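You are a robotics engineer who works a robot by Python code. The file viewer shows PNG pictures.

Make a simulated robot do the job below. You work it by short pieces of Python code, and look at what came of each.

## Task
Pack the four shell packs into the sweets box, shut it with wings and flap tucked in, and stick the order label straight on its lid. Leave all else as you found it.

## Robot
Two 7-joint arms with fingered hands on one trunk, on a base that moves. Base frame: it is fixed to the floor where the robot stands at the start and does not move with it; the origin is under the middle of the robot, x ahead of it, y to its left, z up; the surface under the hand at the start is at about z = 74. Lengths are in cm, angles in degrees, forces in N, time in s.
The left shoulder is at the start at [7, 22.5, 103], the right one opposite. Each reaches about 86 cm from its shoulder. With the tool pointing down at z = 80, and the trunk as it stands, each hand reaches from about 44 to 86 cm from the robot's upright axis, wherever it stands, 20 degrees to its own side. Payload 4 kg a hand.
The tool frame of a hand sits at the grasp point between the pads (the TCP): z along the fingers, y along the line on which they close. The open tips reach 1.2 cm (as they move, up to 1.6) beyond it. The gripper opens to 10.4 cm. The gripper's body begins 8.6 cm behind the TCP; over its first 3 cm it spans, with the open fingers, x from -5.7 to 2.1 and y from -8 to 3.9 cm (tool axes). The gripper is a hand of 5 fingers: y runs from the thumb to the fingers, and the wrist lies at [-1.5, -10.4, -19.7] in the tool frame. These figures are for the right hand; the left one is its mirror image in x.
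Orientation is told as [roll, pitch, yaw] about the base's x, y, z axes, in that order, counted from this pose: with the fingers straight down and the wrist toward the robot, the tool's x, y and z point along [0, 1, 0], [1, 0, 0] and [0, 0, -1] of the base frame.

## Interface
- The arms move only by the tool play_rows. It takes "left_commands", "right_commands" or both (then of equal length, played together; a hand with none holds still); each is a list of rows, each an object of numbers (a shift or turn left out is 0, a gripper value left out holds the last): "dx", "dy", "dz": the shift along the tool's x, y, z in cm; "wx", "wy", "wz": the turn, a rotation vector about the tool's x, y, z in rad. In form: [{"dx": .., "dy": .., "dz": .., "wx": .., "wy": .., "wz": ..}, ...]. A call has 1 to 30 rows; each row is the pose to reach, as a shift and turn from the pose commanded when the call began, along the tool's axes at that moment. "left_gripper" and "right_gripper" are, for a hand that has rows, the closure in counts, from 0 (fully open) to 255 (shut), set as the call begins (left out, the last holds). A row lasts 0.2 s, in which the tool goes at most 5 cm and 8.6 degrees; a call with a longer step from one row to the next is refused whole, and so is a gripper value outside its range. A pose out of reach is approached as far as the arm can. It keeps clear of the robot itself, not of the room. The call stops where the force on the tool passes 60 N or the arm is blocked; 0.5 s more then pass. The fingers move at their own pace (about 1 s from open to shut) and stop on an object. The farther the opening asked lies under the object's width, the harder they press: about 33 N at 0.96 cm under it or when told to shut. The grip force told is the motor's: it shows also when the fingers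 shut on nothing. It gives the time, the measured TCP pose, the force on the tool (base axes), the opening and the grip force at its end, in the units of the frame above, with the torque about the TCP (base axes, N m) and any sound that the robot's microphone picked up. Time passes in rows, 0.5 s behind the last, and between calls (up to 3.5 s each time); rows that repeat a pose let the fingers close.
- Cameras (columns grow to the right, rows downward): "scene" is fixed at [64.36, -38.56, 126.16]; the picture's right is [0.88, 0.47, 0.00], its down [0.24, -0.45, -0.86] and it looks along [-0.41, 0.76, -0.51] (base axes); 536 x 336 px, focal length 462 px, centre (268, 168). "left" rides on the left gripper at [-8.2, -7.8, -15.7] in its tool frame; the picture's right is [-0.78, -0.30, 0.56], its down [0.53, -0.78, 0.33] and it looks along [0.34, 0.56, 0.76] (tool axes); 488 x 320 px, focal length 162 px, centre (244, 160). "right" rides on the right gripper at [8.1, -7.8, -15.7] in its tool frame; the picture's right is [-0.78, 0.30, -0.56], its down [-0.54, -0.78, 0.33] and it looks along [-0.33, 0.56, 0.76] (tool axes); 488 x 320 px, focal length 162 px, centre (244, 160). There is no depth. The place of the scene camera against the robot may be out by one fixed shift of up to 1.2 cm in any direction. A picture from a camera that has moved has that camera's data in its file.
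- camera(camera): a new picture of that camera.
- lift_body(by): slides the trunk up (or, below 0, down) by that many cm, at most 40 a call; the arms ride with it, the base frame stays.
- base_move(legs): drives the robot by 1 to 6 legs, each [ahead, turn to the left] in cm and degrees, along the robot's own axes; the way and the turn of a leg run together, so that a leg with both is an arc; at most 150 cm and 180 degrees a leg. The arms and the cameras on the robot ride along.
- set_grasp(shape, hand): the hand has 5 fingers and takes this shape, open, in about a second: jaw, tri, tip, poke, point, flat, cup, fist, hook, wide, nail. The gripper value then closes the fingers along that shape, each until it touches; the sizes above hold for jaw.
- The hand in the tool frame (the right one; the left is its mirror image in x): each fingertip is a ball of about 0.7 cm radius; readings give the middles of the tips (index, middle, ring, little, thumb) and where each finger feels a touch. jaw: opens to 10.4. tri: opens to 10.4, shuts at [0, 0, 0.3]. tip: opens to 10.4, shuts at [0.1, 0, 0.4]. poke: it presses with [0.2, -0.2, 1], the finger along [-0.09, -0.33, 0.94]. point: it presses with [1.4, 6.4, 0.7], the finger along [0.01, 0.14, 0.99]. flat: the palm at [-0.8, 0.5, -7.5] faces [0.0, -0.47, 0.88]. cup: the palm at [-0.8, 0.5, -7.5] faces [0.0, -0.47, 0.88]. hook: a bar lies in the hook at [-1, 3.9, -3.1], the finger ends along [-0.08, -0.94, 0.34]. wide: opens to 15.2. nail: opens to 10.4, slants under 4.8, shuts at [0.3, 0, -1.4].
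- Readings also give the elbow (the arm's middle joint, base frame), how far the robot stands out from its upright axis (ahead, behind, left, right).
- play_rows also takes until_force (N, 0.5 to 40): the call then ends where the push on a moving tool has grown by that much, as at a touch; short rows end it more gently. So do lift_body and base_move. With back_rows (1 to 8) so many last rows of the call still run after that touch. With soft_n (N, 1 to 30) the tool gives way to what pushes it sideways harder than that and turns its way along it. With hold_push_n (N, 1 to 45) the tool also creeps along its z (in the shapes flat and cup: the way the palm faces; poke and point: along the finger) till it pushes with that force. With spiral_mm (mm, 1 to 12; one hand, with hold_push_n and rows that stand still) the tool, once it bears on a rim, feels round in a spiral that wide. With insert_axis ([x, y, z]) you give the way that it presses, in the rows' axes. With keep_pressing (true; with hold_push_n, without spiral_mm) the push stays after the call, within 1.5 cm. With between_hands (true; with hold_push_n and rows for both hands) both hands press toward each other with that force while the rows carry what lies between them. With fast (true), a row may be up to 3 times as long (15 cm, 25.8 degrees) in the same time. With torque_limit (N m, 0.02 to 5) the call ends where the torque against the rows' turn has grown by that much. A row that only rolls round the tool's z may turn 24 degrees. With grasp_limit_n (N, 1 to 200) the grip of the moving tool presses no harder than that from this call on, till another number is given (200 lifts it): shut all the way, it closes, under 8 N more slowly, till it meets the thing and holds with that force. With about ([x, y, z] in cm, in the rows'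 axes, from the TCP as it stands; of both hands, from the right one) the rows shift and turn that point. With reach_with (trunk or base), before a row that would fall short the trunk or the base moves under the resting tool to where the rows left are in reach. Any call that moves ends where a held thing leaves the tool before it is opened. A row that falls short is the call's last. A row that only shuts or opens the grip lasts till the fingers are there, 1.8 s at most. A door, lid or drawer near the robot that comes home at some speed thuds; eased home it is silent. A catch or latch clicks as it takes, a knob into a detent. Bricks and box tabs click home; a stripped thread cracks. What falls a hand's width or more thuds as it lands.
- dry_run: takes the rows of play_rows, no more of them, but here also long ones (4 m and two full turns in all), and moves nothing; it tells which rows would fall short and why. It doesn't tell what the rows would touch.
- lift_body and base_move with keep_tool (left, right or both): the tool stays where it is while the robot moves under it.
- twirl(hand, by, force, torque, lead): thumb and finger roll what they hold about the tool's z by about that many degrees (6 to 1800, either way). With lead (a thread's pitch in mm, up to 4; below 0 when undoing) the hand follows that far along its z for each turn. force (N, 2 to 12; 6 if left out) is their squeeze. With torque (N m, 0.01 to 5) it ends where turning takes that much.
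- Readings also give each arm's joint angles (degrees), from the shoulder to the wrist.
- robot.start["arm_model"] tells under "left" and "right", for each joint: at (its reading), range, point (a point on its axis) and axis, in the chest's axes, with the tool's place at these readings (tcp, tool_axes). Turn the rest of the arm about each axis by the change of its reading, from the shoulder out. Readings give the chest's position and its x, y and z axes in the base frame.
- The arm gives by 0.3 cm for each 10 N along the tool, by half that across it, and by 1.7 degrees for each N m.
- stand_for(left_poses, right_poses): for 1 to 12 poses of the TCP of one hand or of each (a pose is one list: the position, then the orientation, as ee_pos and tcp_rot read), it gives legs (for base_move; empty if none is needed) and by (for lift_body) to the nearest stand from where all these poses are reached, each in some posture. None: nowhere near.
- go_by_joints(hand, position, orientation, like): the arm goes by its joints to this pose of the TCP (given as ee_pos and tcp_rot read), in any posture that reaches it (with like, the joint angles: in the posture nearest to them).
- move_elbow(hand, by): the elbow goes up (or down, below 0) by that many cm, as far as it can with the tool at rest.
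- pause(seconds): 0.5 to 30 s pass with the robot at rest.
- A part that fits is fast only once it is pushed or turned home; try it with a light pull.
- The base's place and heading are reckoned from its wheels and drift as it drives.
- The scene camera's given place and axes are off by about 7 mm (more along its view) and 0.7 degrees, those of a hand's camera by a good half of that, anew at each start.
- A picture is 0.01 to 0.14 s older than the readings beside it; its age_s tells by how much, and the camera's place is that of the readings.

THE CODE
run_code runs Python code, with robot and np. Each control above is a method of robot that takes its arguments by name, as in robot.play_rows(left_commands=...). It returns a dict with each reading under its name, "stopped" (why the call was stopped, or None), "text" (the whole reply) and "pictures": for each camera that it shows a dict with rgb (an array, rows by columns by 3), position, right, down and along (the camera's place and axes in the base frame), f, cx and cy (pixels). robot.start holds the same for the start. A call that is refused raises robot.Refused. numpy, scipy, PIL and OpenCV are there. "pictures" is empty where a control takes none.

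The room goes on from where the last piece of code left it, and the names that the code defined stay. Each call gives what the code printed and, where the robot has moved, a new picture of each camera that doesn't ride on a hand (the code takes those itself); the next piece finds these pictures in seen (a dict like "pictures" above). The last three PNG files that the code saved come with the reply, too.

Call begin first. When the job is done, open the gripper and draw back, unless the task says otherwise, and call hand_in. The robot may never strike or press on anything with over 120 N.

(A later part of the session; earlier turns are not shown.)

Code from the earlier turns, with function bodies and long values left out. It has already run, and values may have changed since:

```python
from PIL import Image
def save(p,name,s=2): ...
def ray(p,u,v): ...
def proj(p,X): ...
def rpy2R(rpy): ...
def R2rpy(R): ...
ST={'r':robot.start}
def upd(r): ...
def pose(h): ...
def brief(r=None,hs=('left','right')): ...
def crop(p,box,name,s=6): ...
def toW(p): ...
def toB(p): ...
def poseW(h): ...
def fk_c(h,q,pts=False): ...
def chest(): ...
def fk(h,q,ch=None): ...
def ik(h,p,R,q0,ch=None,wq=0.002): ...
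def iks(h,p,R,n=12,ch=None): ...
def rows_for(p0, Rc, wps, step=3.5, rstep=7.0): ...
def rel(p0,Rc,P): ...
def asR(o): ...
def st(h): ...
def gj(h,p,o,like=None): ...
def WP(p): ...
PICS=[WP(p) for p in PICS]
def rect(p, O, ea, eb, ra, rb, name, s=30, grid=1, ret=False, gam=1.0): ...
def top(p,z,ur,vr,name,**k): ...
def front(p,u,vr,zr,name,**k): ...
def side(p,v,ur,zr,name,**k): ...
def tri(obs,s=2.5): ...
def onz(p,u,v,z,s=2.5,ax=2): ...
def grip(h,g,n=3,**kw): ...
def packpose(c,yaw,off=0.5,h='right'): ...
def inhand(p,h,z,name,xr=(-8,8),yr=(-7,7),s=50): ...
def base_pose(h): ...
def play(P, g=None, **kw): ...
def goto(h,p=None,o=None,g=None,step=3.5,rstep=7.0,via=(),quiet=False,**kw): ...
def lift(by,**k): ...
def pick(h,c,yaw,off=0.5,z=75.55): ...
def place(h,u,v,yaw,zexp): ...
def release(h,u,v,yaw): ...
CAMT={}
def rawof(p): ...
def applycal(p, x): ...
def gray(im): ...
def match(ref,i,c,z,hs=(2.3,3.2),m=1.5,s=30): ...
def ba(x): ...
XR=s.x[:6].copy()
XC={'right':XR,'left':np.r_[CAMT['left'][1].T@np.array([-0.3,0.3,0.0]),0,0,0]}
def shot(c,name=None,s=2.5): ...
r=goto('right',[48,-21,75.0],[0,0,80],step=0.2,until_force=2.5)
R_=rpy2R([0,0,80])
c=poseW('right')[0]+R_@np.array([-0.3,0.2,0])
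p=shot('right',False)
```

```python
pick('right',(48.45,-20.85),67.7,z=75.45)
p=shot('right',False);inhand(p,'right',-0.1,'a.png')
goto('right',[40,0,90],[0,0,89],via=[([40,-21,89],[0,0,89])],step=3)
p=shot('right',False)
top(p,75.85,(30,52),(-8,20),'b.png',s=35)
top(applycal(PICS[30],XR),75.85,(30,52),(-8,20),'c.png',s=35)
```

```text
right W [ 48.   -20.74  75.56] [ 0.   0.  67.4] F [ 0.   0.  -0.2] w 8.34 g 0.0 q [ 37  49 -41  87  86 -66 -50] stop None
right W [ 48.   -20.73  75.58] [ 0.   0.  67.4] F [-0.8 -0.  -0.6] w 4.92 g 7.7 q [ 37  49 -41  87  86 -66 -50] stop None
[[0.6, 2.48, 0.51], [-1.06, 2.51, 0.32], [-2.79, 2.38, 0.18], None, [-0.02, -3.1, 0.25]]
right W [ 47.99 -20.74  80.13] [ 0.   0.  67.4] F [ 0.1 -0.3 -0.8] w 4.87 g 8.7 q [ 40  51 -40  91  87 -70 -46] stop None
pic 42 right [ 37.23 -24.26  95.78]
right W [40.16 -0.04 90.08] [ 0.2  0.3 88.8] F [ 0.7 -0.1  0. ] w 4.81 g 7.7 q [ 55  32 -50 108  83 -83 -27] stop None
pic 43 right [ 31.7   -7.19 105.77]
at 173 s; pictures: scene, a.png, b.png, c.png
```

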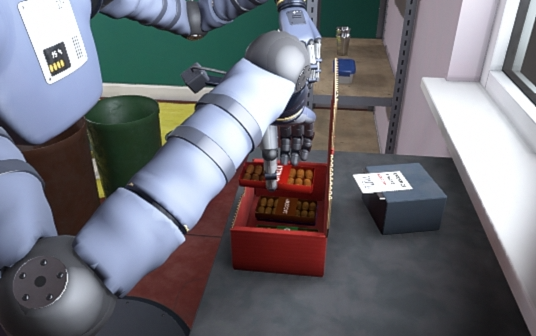

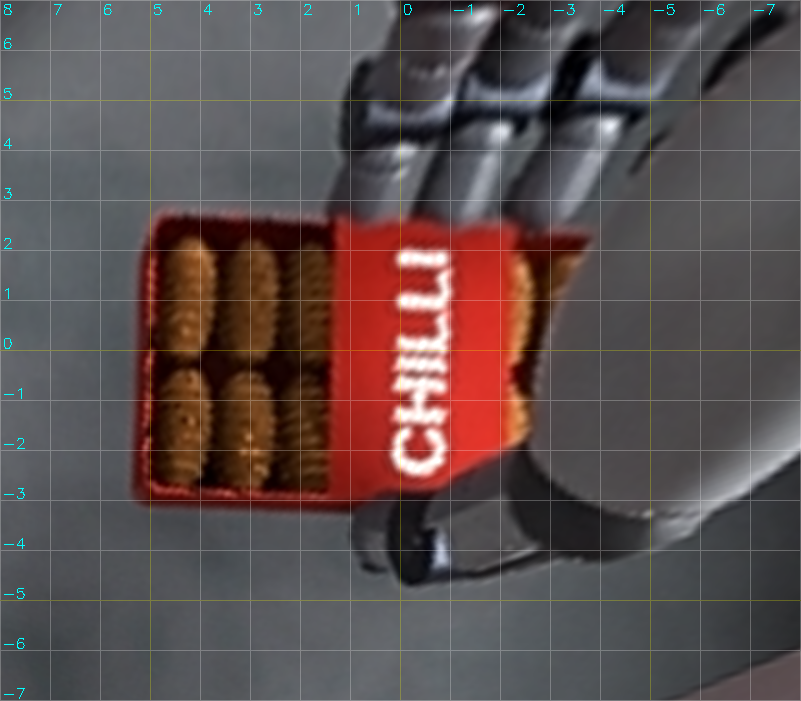

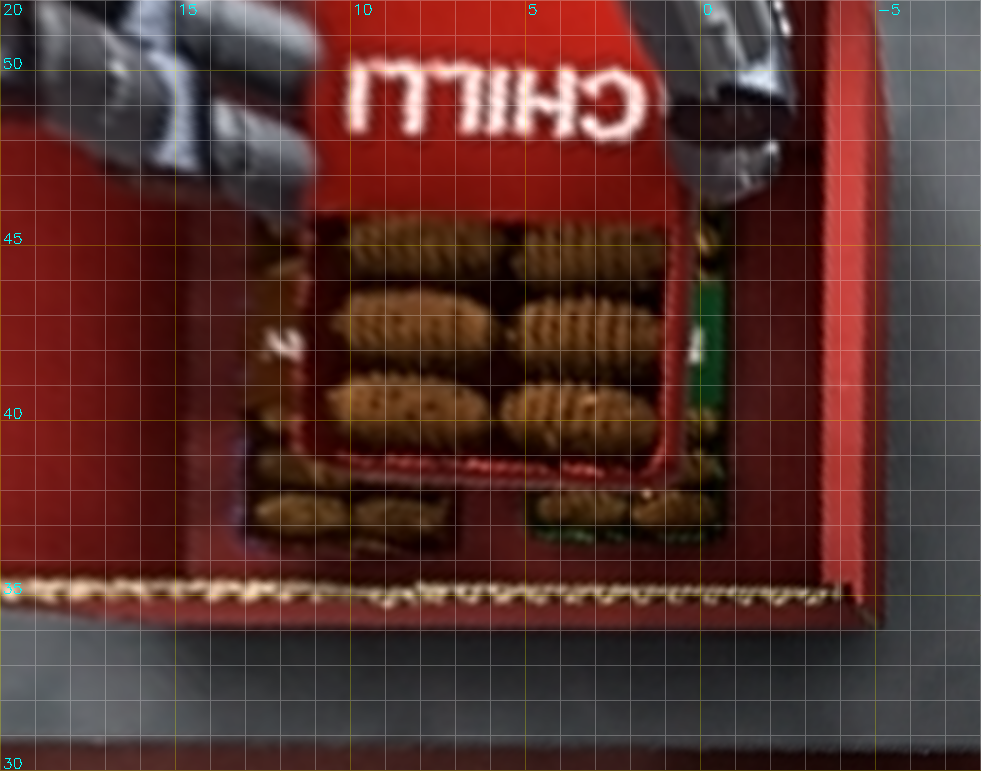

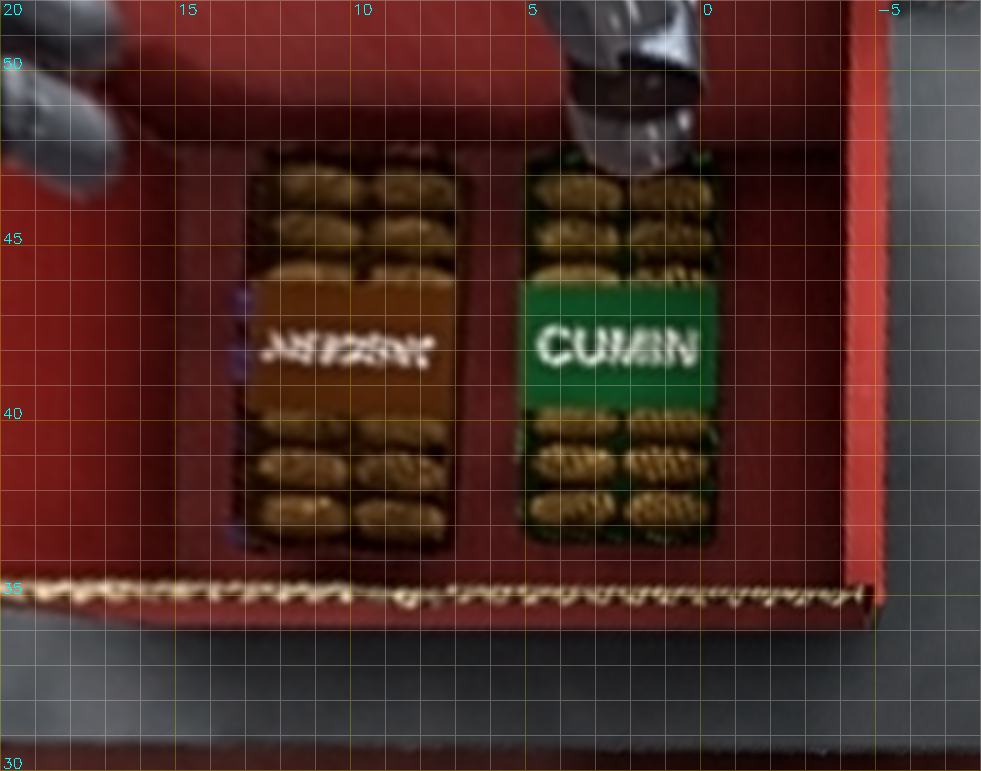

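```python
ok=place('right',41.4,2.0,90.5,77.2)
print(ST['r'].get('right_touch'))
shot('right')
if ok:
    grip('right',110,n=5);st('right')
    r=goto('right',[41.3,2.0,83],[0,0,90.5],step=0.6,until_force=4)
    goto('right',[40,2,92],[0,0,90],step=2)
    goto('right',[38,-3,94],[0,0,80],g=0)
    p=shot('right',False);top(p,77.5,(30,52),(-8,20),'b.png',s=35)
```

```text
right W [41.51  2.03 78.62] [-0.2  0.2 90.1] F [-0.7  0.1 -1. ] w 4.85 g 8.3 q [ 46  29 -56  99  75 -73 -38] stop None
right W [41.47  1.98 77.24] [-0.3  0.1 90.1] F [-0.2 -0.7  0.9] w 4.88 g 7.9 q [ 44  29 -56  98  74 -72 -39] stop stopped in row 11 (right hand): the force on the tool changed by as much as was asked; the commanded pose now lies on the row's line, as far along as the tool got
[[0.6, 2.54, 0.36], [-1.03, 2.31, 0.42], [-2.74, 2.41, 0.18], None, [0.05, -3.09, 0.31]]
pic 44 right [32.94 -5.34 92.8 ]
right W [41.47  1.91 77.34] [-0.2  0.2 90.1] F [ 0.1 -0.6  0.7] w 6.06 g 0.1 q [ 44  29 -56  98  74 -72 -40] stop None
right W [41.31  1.87 82.87] [-0.2 -0.3 90.6] F [ 0.6 -0.4 -1.1] w 6.06 g 0.0 q [ 49  29 -54 102  78 -77 -35] stop None
right W [39.97  2.12 91.91] [ 0.3 -0.3 90. ] F [0.1 0.9 0.8] w 6.06 g 0.1 q [ 57  29 -50 108  84 -85 -25] stop None
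right W [38.   -3.09 93.96] [ 0.  -0.4 80.4] F [0.1 0.2 0.3] w 9.46 g 0.1 q [ 54  39 -44 118  84 -84 -15] stop None
pic 45 right [ 28.42  -9.01 109.48]
at 188 s; pictures: scene, right.png, b.png
```

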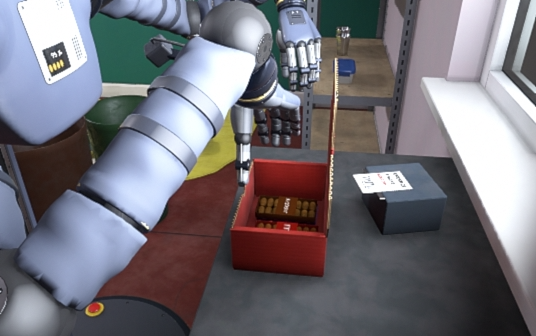

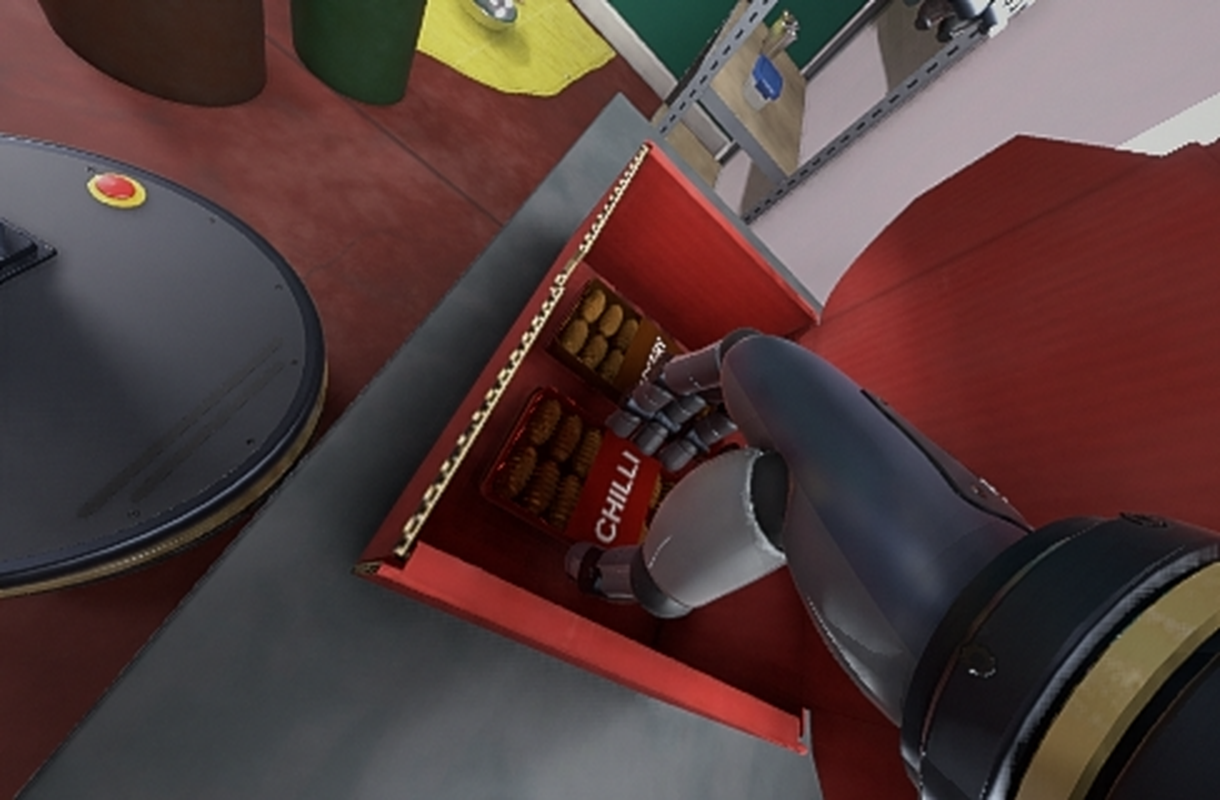

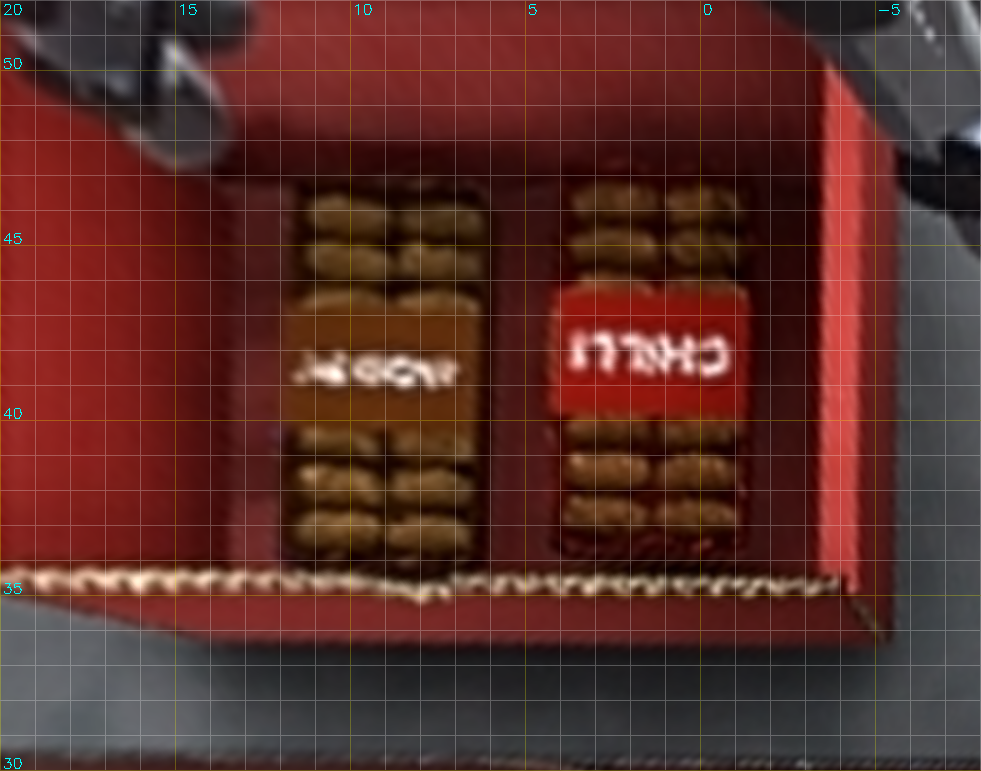

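```python
goto('right',[38,-20,94],[0,0,50],quiet=True)
lift(10,keep_tool='both')
r=upd(robot.set_grasp(shape='point',hand='right'));print(r['right_fingertips'],r['right_width'])
r=upd(robot.set_grasp(shape='point',hand='left'));print(r['left_fingertips'],r['left_width'])
goto('right',[36,-10,95],[0,0,25])
pa=shot('right')
top(pa,83,(30,52),(-8,20),'a.png',s=35)
front(pa,48.5,(-15,27),(72,108),'b.png',s=25)
```

```text
chest [ -5.05   5.6  122.71] None
[[1.41, 6.2, 0.06], [-0.94, -0.68, -5.49], [-2.53, -1.02, -5.91], [-3.74, -1.11, -6.02], [1.82, 3.19, -2.51]] 0.01
[[-1.37, 6.43, -0.08], [0.91, -0.86, -5.2], [2.54, -0.97, -5.95], [3.81, -1.07, -6.15], [-1.79, 3.28, -2.57]] 9.6
right W [35.97 -9.96 94.93] [-0.1 -0.1 24.7] F [0.2 0.2 0.3] w 0.01 g 0.1 q [ 30  50 -41 138  39 -83  38] stop None
pic 46 right [ 25.7   -5.26 110.55]
at 199 s; pictures: scene, right.png, a.png, b.png
```

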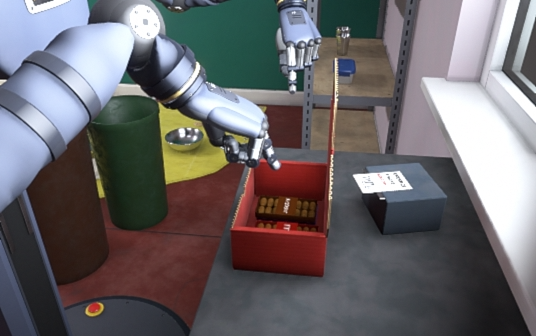

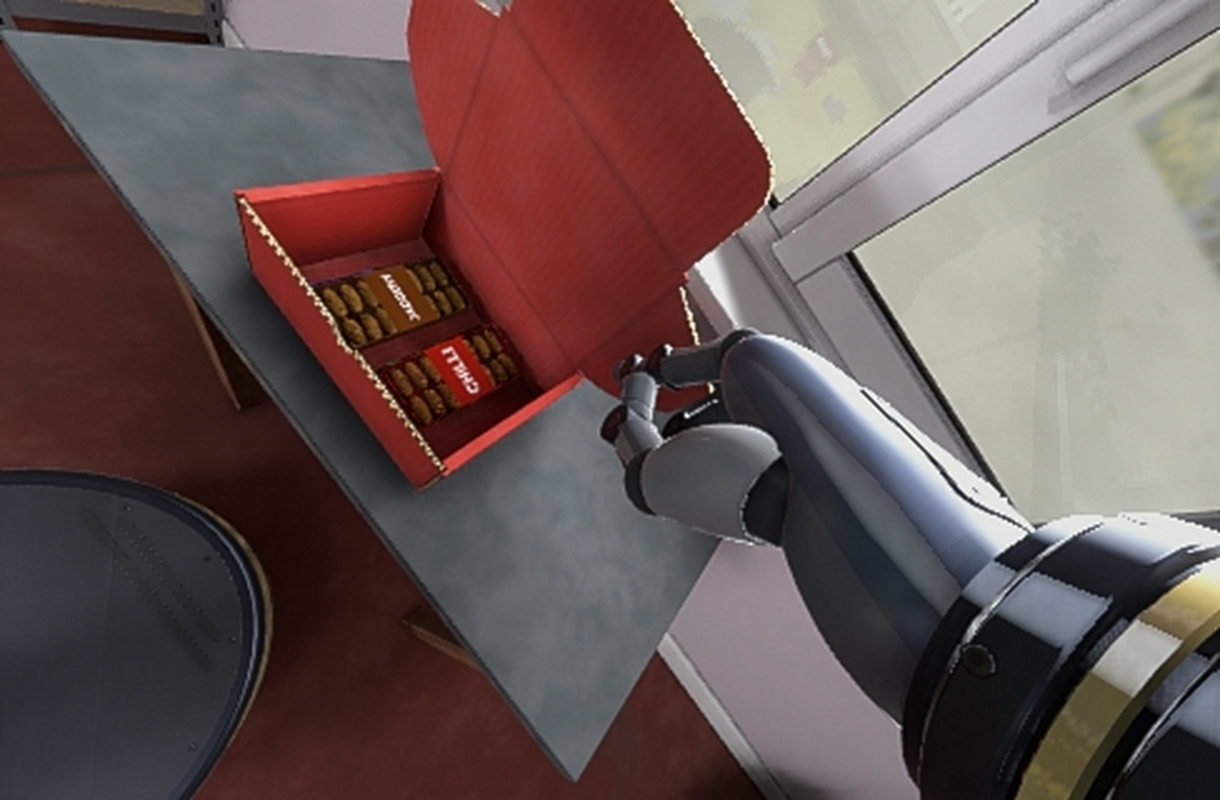

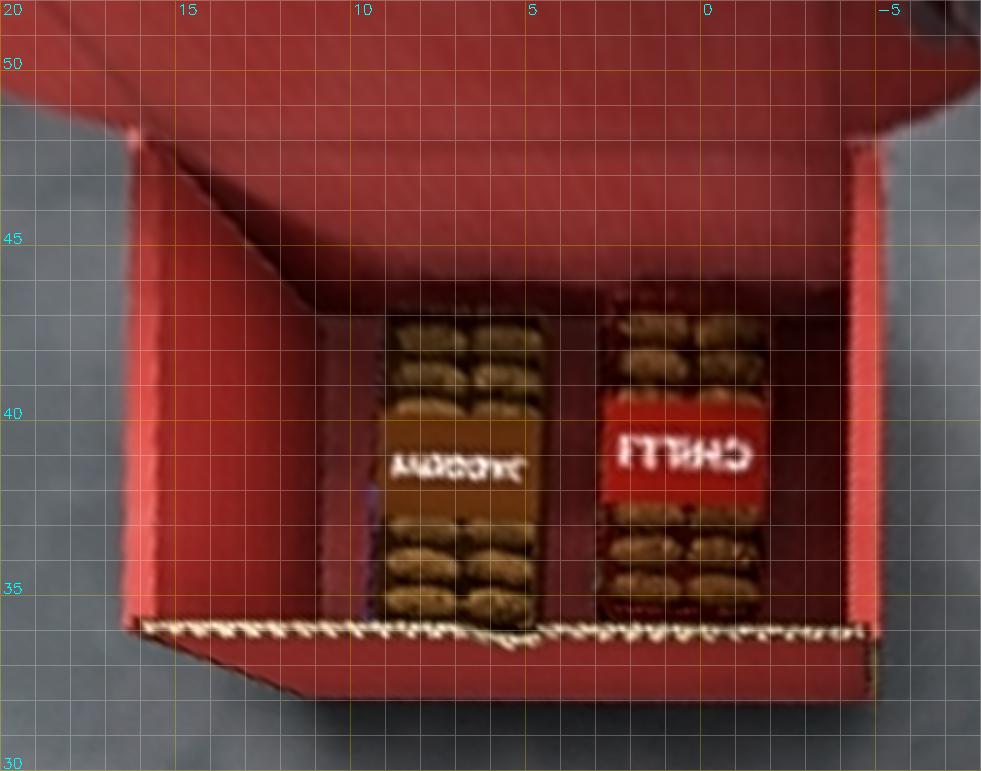

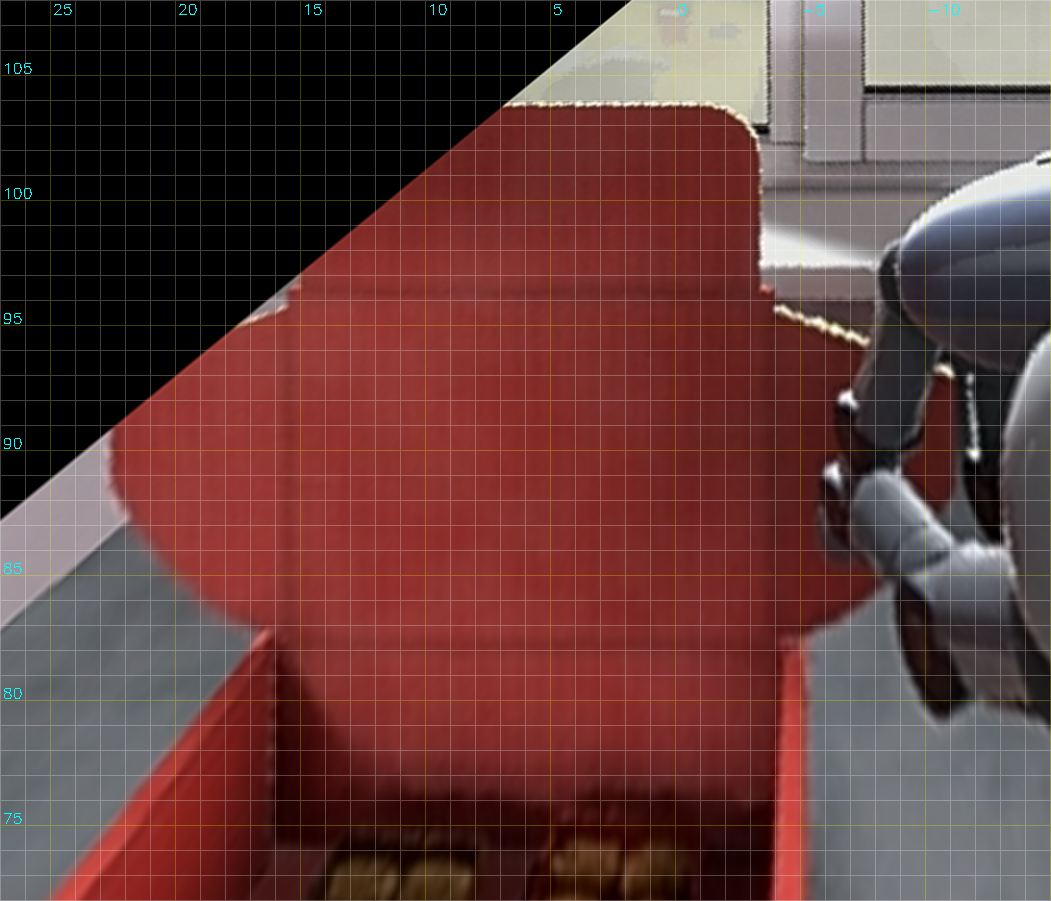

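```python
ims=[]
for z in [82.3,83]:
    ims.append(np.hstack([top(PICS[i],z,(32,50),(-7,1),None,s=30,ret=True) for i in [43,44,45,46]]))
Image.fromarray(np.vstack(ims)).save('a.png')
ims=[]
for z in [82.3,83]:
    ims.append(np.hstack([top(PICS[i],z,(32,50),(11,19),None,s=30,ret=True) for i in [30,44,45,46]]))
Image.fromarray(np.vstack(ims)).save('b.png')
ims=[side(PICS[i],-5.3,(32,52),(72,86),None,s=30,ret=True) for i in [37,39,40,41]]
Image.fromarray(np.vstack([np.hstack(ims[:2]),np.hstack(ims[2:])])).save('c.png')
```

```text
at 199 s; pictures: a.png, b.png, c.png
```

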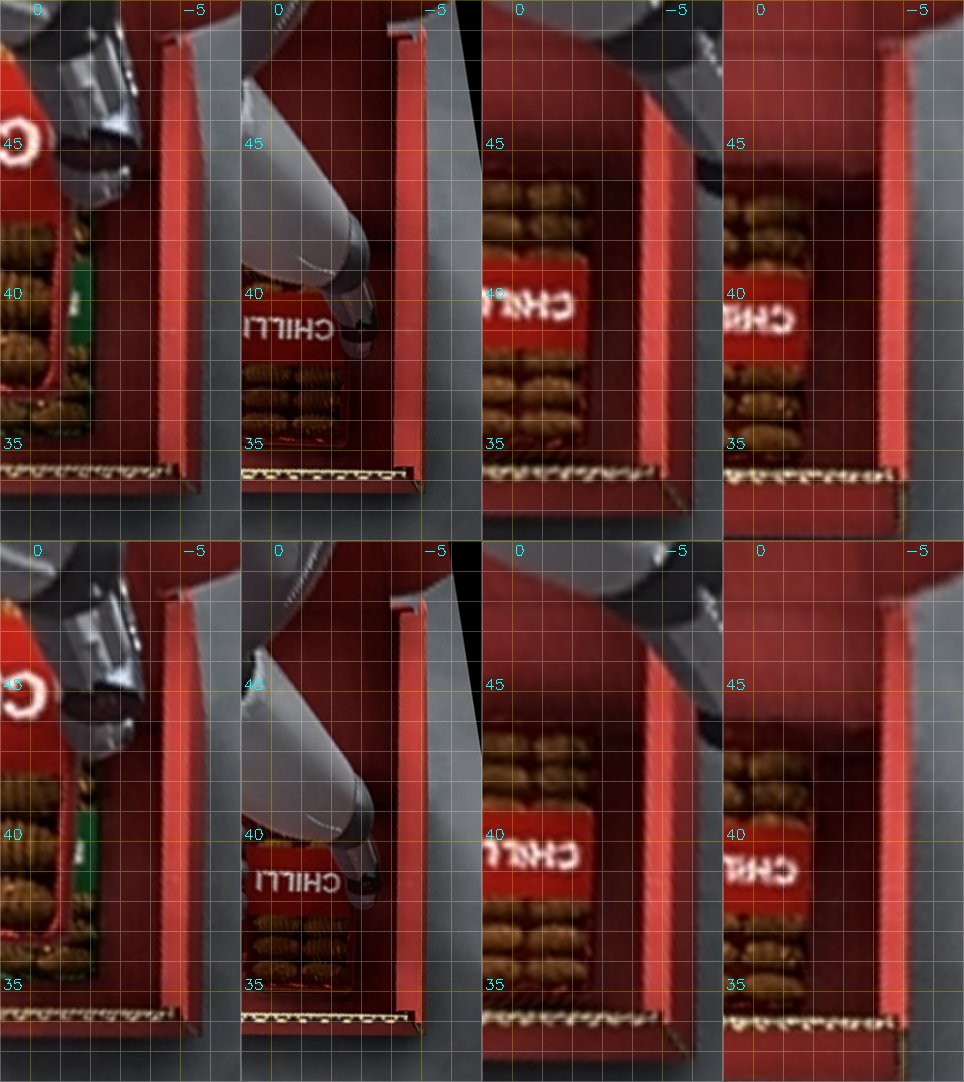

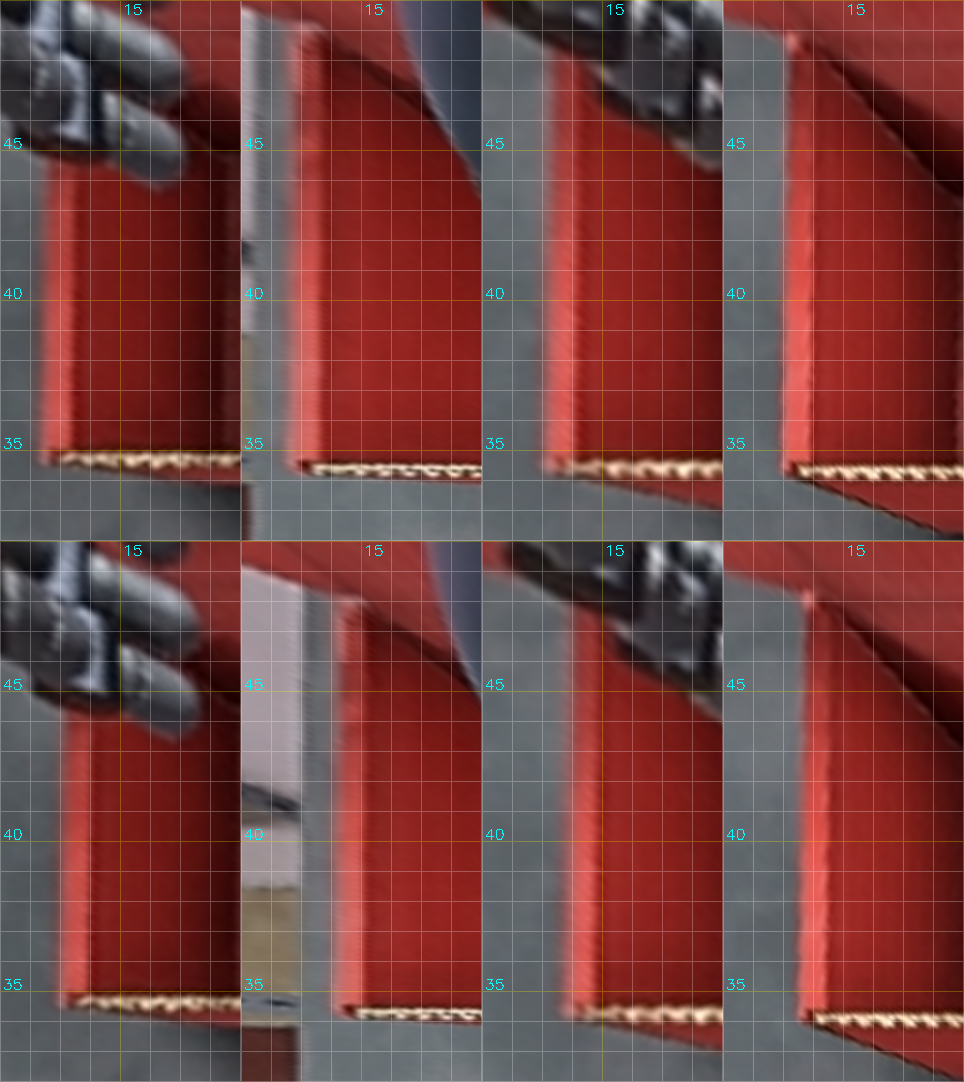

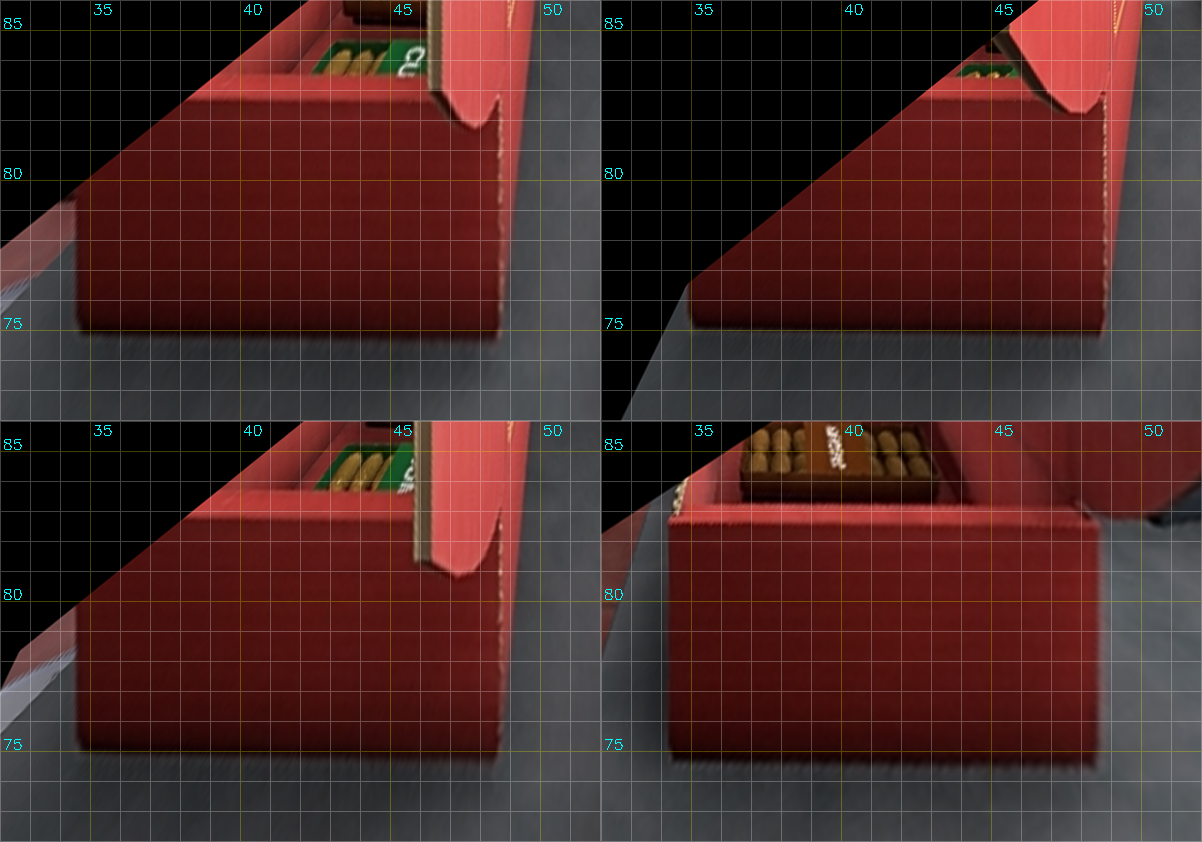

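```python
TIP={'right':np.array([1.41,6.3,0.0]),'left':np.array([-1.38,6.4,-0.05])}
def tp(h,T,o):
    R=asR(o);return np.array(T,float)-R@TIP[h],R
def tipW(h,i=0):
    p,R=poseW(h);return p+R@np.array(ST['r'][h+'_fingertips'][i])
def tgo(h,T,o,via=(),**k):
    p,R=tp(h,T,o);r=goto(h,p,R,via=[tp(h,a,b) for a,b in via],**k);print('   tip',tipW(h),r.get(h+'_touch'));return r
def chk(h,T,o,q0=None,tip=True):
    p,R=tp(h,T,o) if tip else (np.array(T,float),asR(o))
    q,e=ik(h,p,R,ST['r'][h+'_joint angles'] if q0 is None else q0);P=fk(h,q)[2];print(h,T,o,q.round(),round(e,2),'elbow',P[3].round(),'wrist',P[5].round());return q
for T,o in [([50,-9.3,90.5],[0,-35,90]),([44,-5,90.5],[0,-35,70]),([45.5,0,90.5],[0,-35,50])]:
    chk('right',T,o); chk('left',[T[0],11.8-T[1],T[2]],[0,o[1],-o[2]])
tgo('right',[50.5,-16,92],[0,-35,88],via=[([42,-16,95],[0,-15,55])])
tgo('right',[50.3,-9.3,90.5],[0,-35,88],step=1,until_force=2)
shot('right');shot('left')
```

```text
right [50, -9.3, 90.5] [0, -35, 90] [ 39.  21.  -7.  49.  92. -98. -95.] 0.01 elbow [ 22. -29. 100.] wrist [ 53. -34.  97.]
left [50, 21.1, 90.5] [0, -35, -90] [ 38.  27. -15.  51. 102. -94. -95.] 0.0 elbow [ 22.  42. 100.] wrist [53. 46. 97.]
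right [44, -5, 90.5] [0, -35, 70] [  8.  29.  -8.  95.  96. -66. -72.] 0.01 elbow [  7. -33.  94.] wrist [ 38. -30.  97.]
left [44, 16.8, 90.5] [0, -35, -70] [  6.  34.  -8.  95. 101. -63. -73.] 0.0 elbow [ 7. 46. 95.] wrist [38. 41. 97.]
right [45.5, 0, 90.5] [0, -35, 50] [ 30.  56. -65. 111.  30.  -4.  21.] 0.0 elbow [ 12. -43. 106.] wrist [ 32. -21.  97.]
left [45.5, 11.8, 90.5] [0, -35, -50] [ -3.  31. -14. 112.  73. -37. -46.] 0.0 elbow [ 3. 44. 94.] wrist [32. 33. 97.]
right W [ 51.52 -21.15  88.36] [ -0.1 -35.1  87.8] F [ 0.5  0.2 -1.4] w 0.01 g 0.0 q [  47   35  -34   42  119  -93 -101] stop None
   tip [ 50.44 -16.12  91.49] None
right W [ 51.3  -14.68  86.68] [  0.1 -34.9  87.7] F [ 0.3 -0.   0. ] w 0.01 g 0.1 q [ 42  33 -36  52 119 -84 -96] stop None
   tip [50.22 -9.64 89.8 ] None
pic 47 right [ 42.26 -29.23  95.49]
pic 48 left [ 29.51  36.51 108.71]
at 205 s; pictures: scene, right.png, left.png
```

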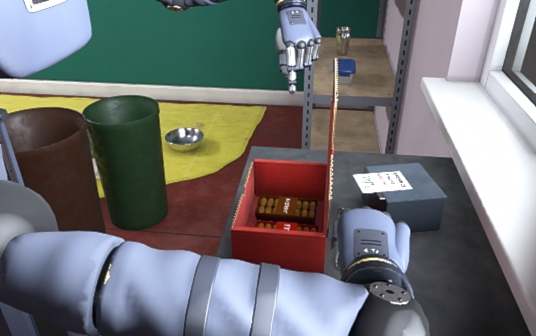

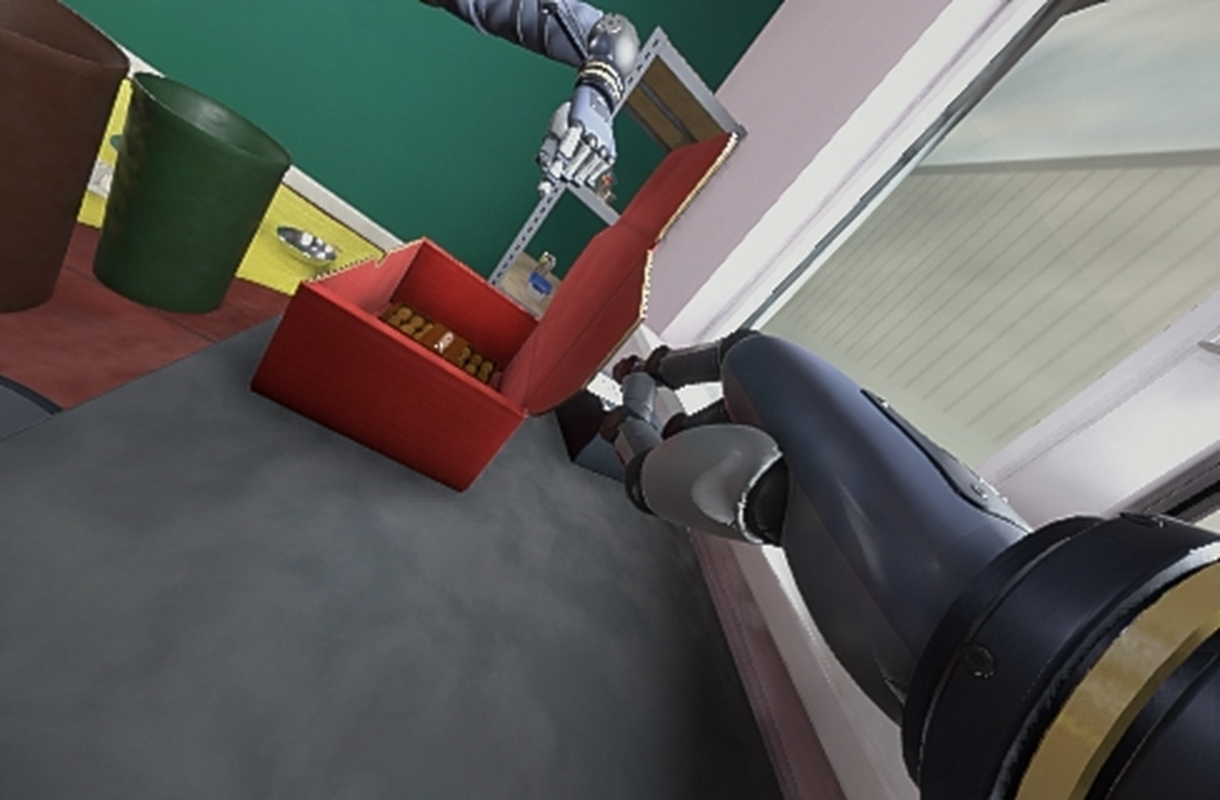

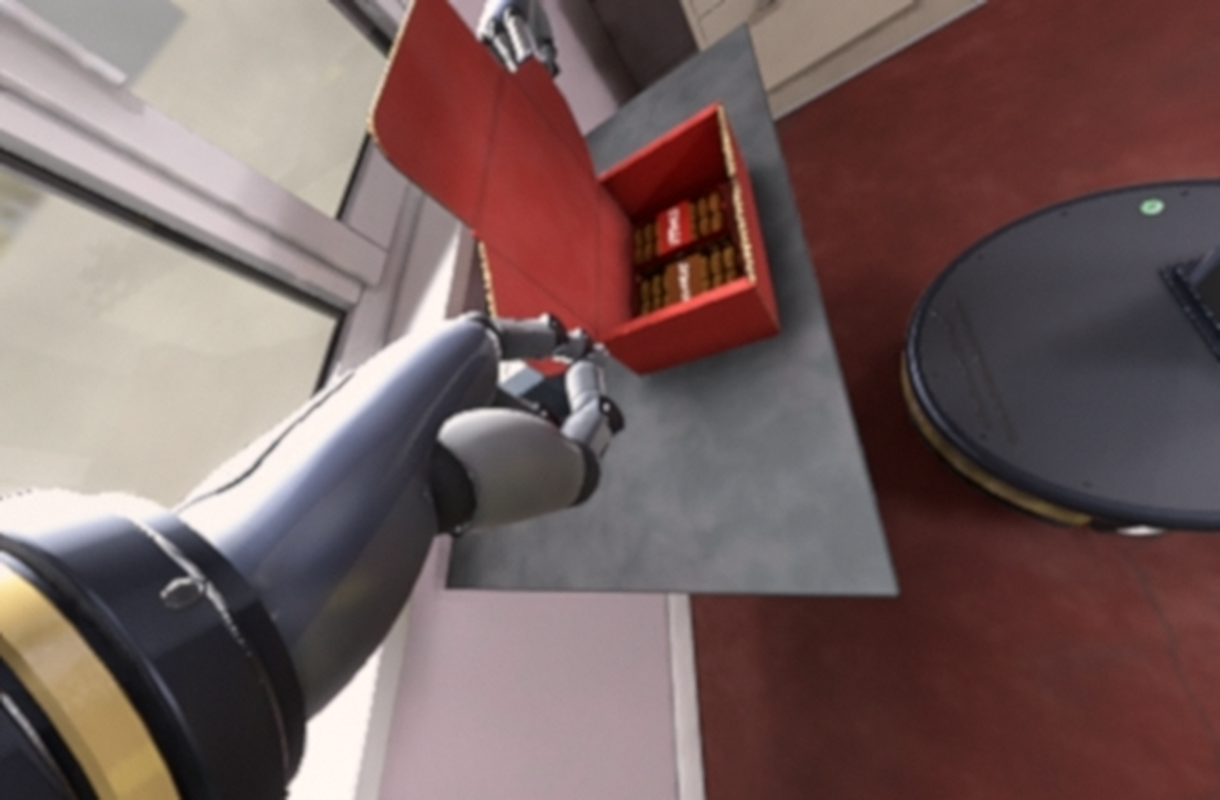

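```python
print(ST['r']['right_fingertips'])
TIP['right']=np.array(ST['r']['right_fingertips'][0])
HU,HZ,VR,VL=48.55,82.4,-3.85,15.7
def wingtip(h,phi,w=5.5,s=8.0,th=90,off=0.9):
    # fingertip centre on outer face of wing folded by phi, lid at angle th
    sg=-1 if h=='right' else 1; v0=VR if h=='right' else VL
    a=np.array([-np.cos(np.radians(th)),0,np.sin(np.radians(th))]) # along lid
    n=np.array([-np.sin(np.radians(th)),0,-np.cos(np.radians(th))]) # inner normal
    e=np.array([0,sg,0.]);f=np.radians(phi)
    d=e*np.cos(f)+n*np.sin(f);m=e*np.sin(f)-n*np.cos(f)
    return np.array([HU,v0,HZ])+a*s+d*w+m*off
wp=[(wingtip('right',f),[0,-35,88-f*0.15]) for f in [0,10,20,30,40,45]]
r=tgo('right',*wp[-1],via=wp[:-1],step=0.5,until_force=5)
r=upd(robot.pause(seconds=1));print(toW(r['right_wrist_force']),r.get('right_touch'))
shot('right');shot('left');shot('scene')
```

```text
[[1.28, 5.88, 0.3], [-0.99, -0.73, -5.84], [-2.54, -0.99, -6.14], [-3.75, -1.04, -6.74], [1.7, 3.08, -2.71]]
right W [ 45.63 -13.64  87.11] [  0.4 -35.   80.6] F [-0.1 -0.5 -0.1] w 0.01 g 0.1 q [ 26  43 -32  78 121 -68 -87] stop None
   tip [45.05 -8.26 90.61] [[2.18, 6.18, -0.02], None, None, None, None]
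[ 0.09 -0.04  0.3 ] [None, None, None, None, [2.19, 3.75, -2.13]]
pic 49 right [ 34.95 -27.05  95.72]
pic 50 left [ 29.52  36.5  108.71]
pic 51 scene [ 46.78 -58.65 126.16]
at 210 s; pictures: scene, right.png, left.png, scene.png
```

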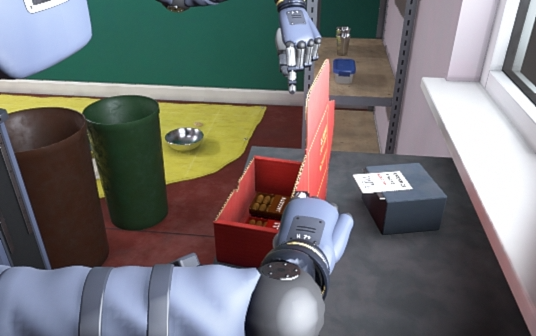

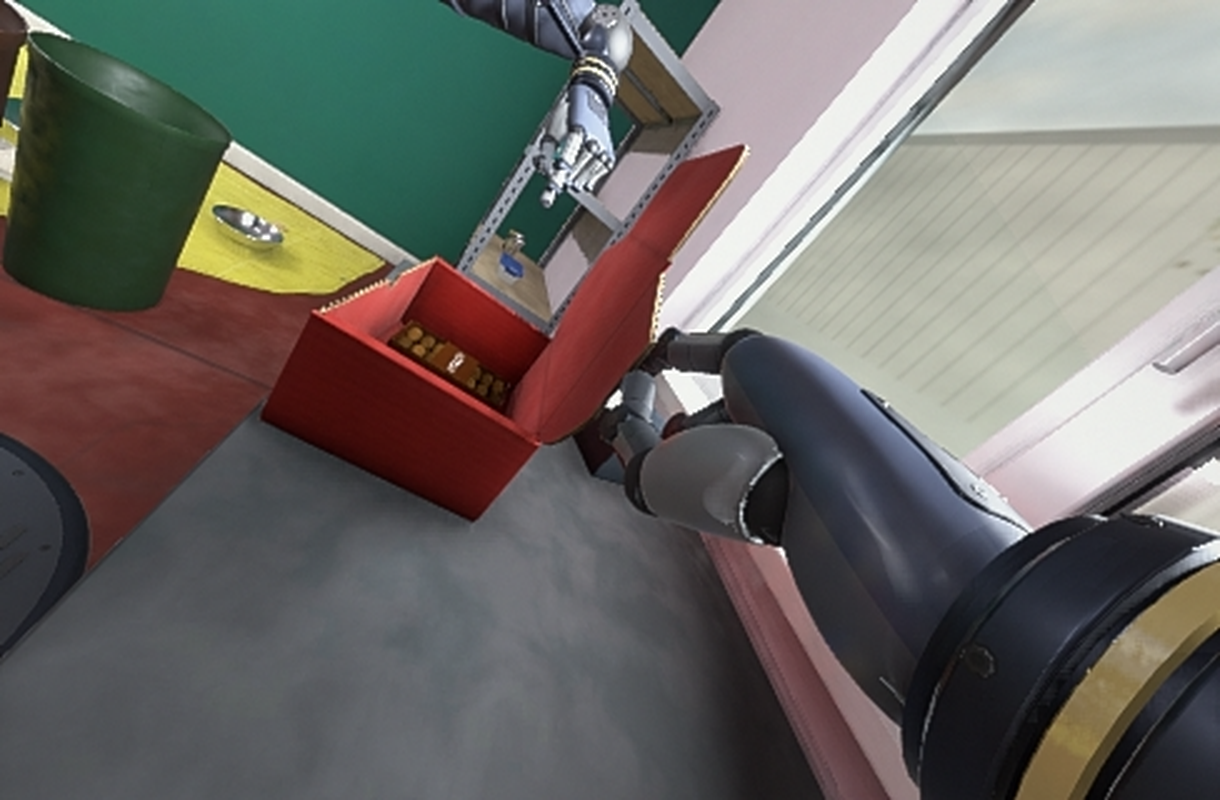

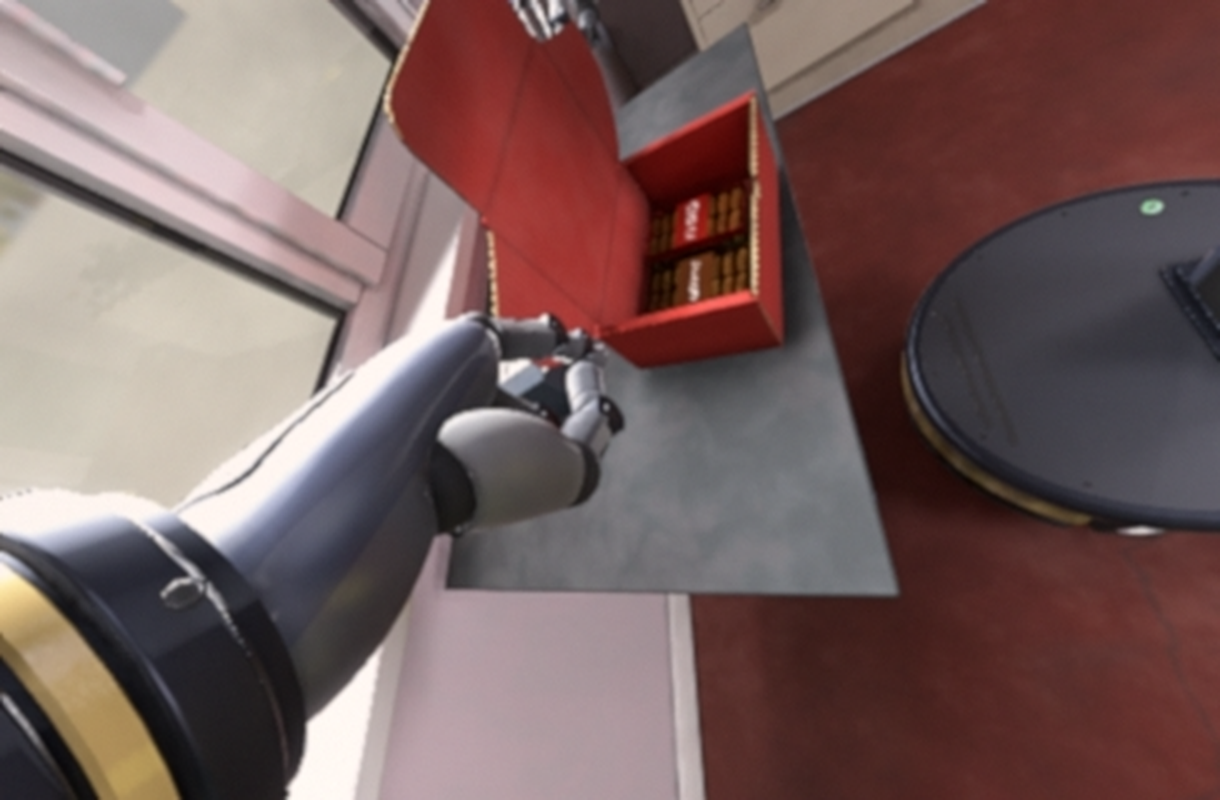

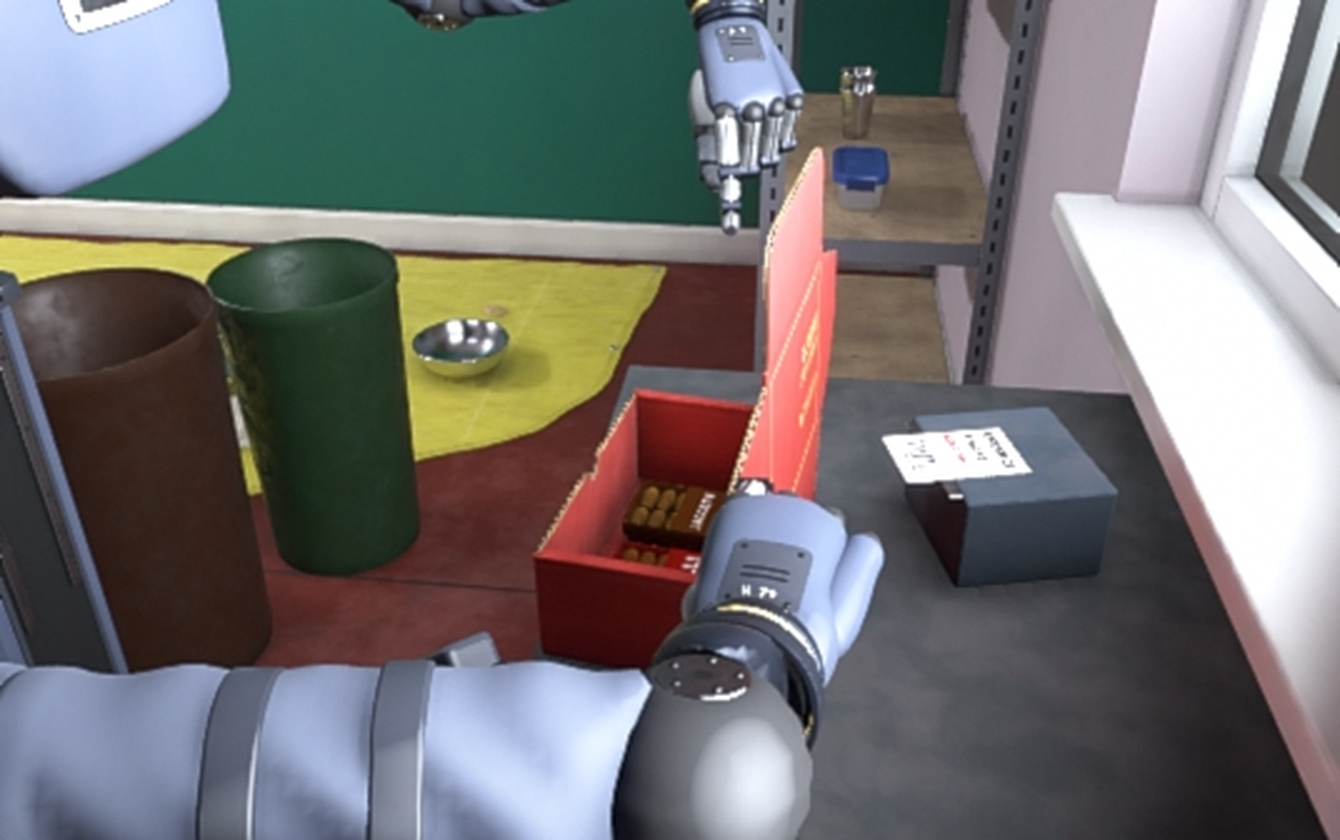

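```python
T=tipW('right')
tgo('right',[47,-17,92],[0,-30,80],via=[(T+[1.2,-0.5,0],[0,-35,81])],step=1.5)
r=upd(robot.set_grasp(shape='jaw',hand='left'))
goto('right',[40,-16,94],[0,-5,45],via=[([46,-24,90],[0,-20,60])])
pa=shot('right')
top(pa,82.4,(28,52),(-8,22),'a.png',s=35)
```

```text
right W [ 47.18 -22.39  89.23] [  0.2 -29.9  79.5] F [ 0.  -0.5 -0.2] w 0.01 g 0.0 q [ 31  48 -30  71 122 -76 -88] stop None
   tip [ 46.77 -16.73  92.35] None
right W [ 40.1  -15.92  93.98] [-0.  -4.9 45.1] F [-0.  -0.3 -0.9] w 0.01 g 0.0 q [ 30  65 -40 124  67 -53   1] stop None
pic 52 right [ 28.02 -16.32 108.64]
at 217 s; pictures: scene, right.png, a.png
```

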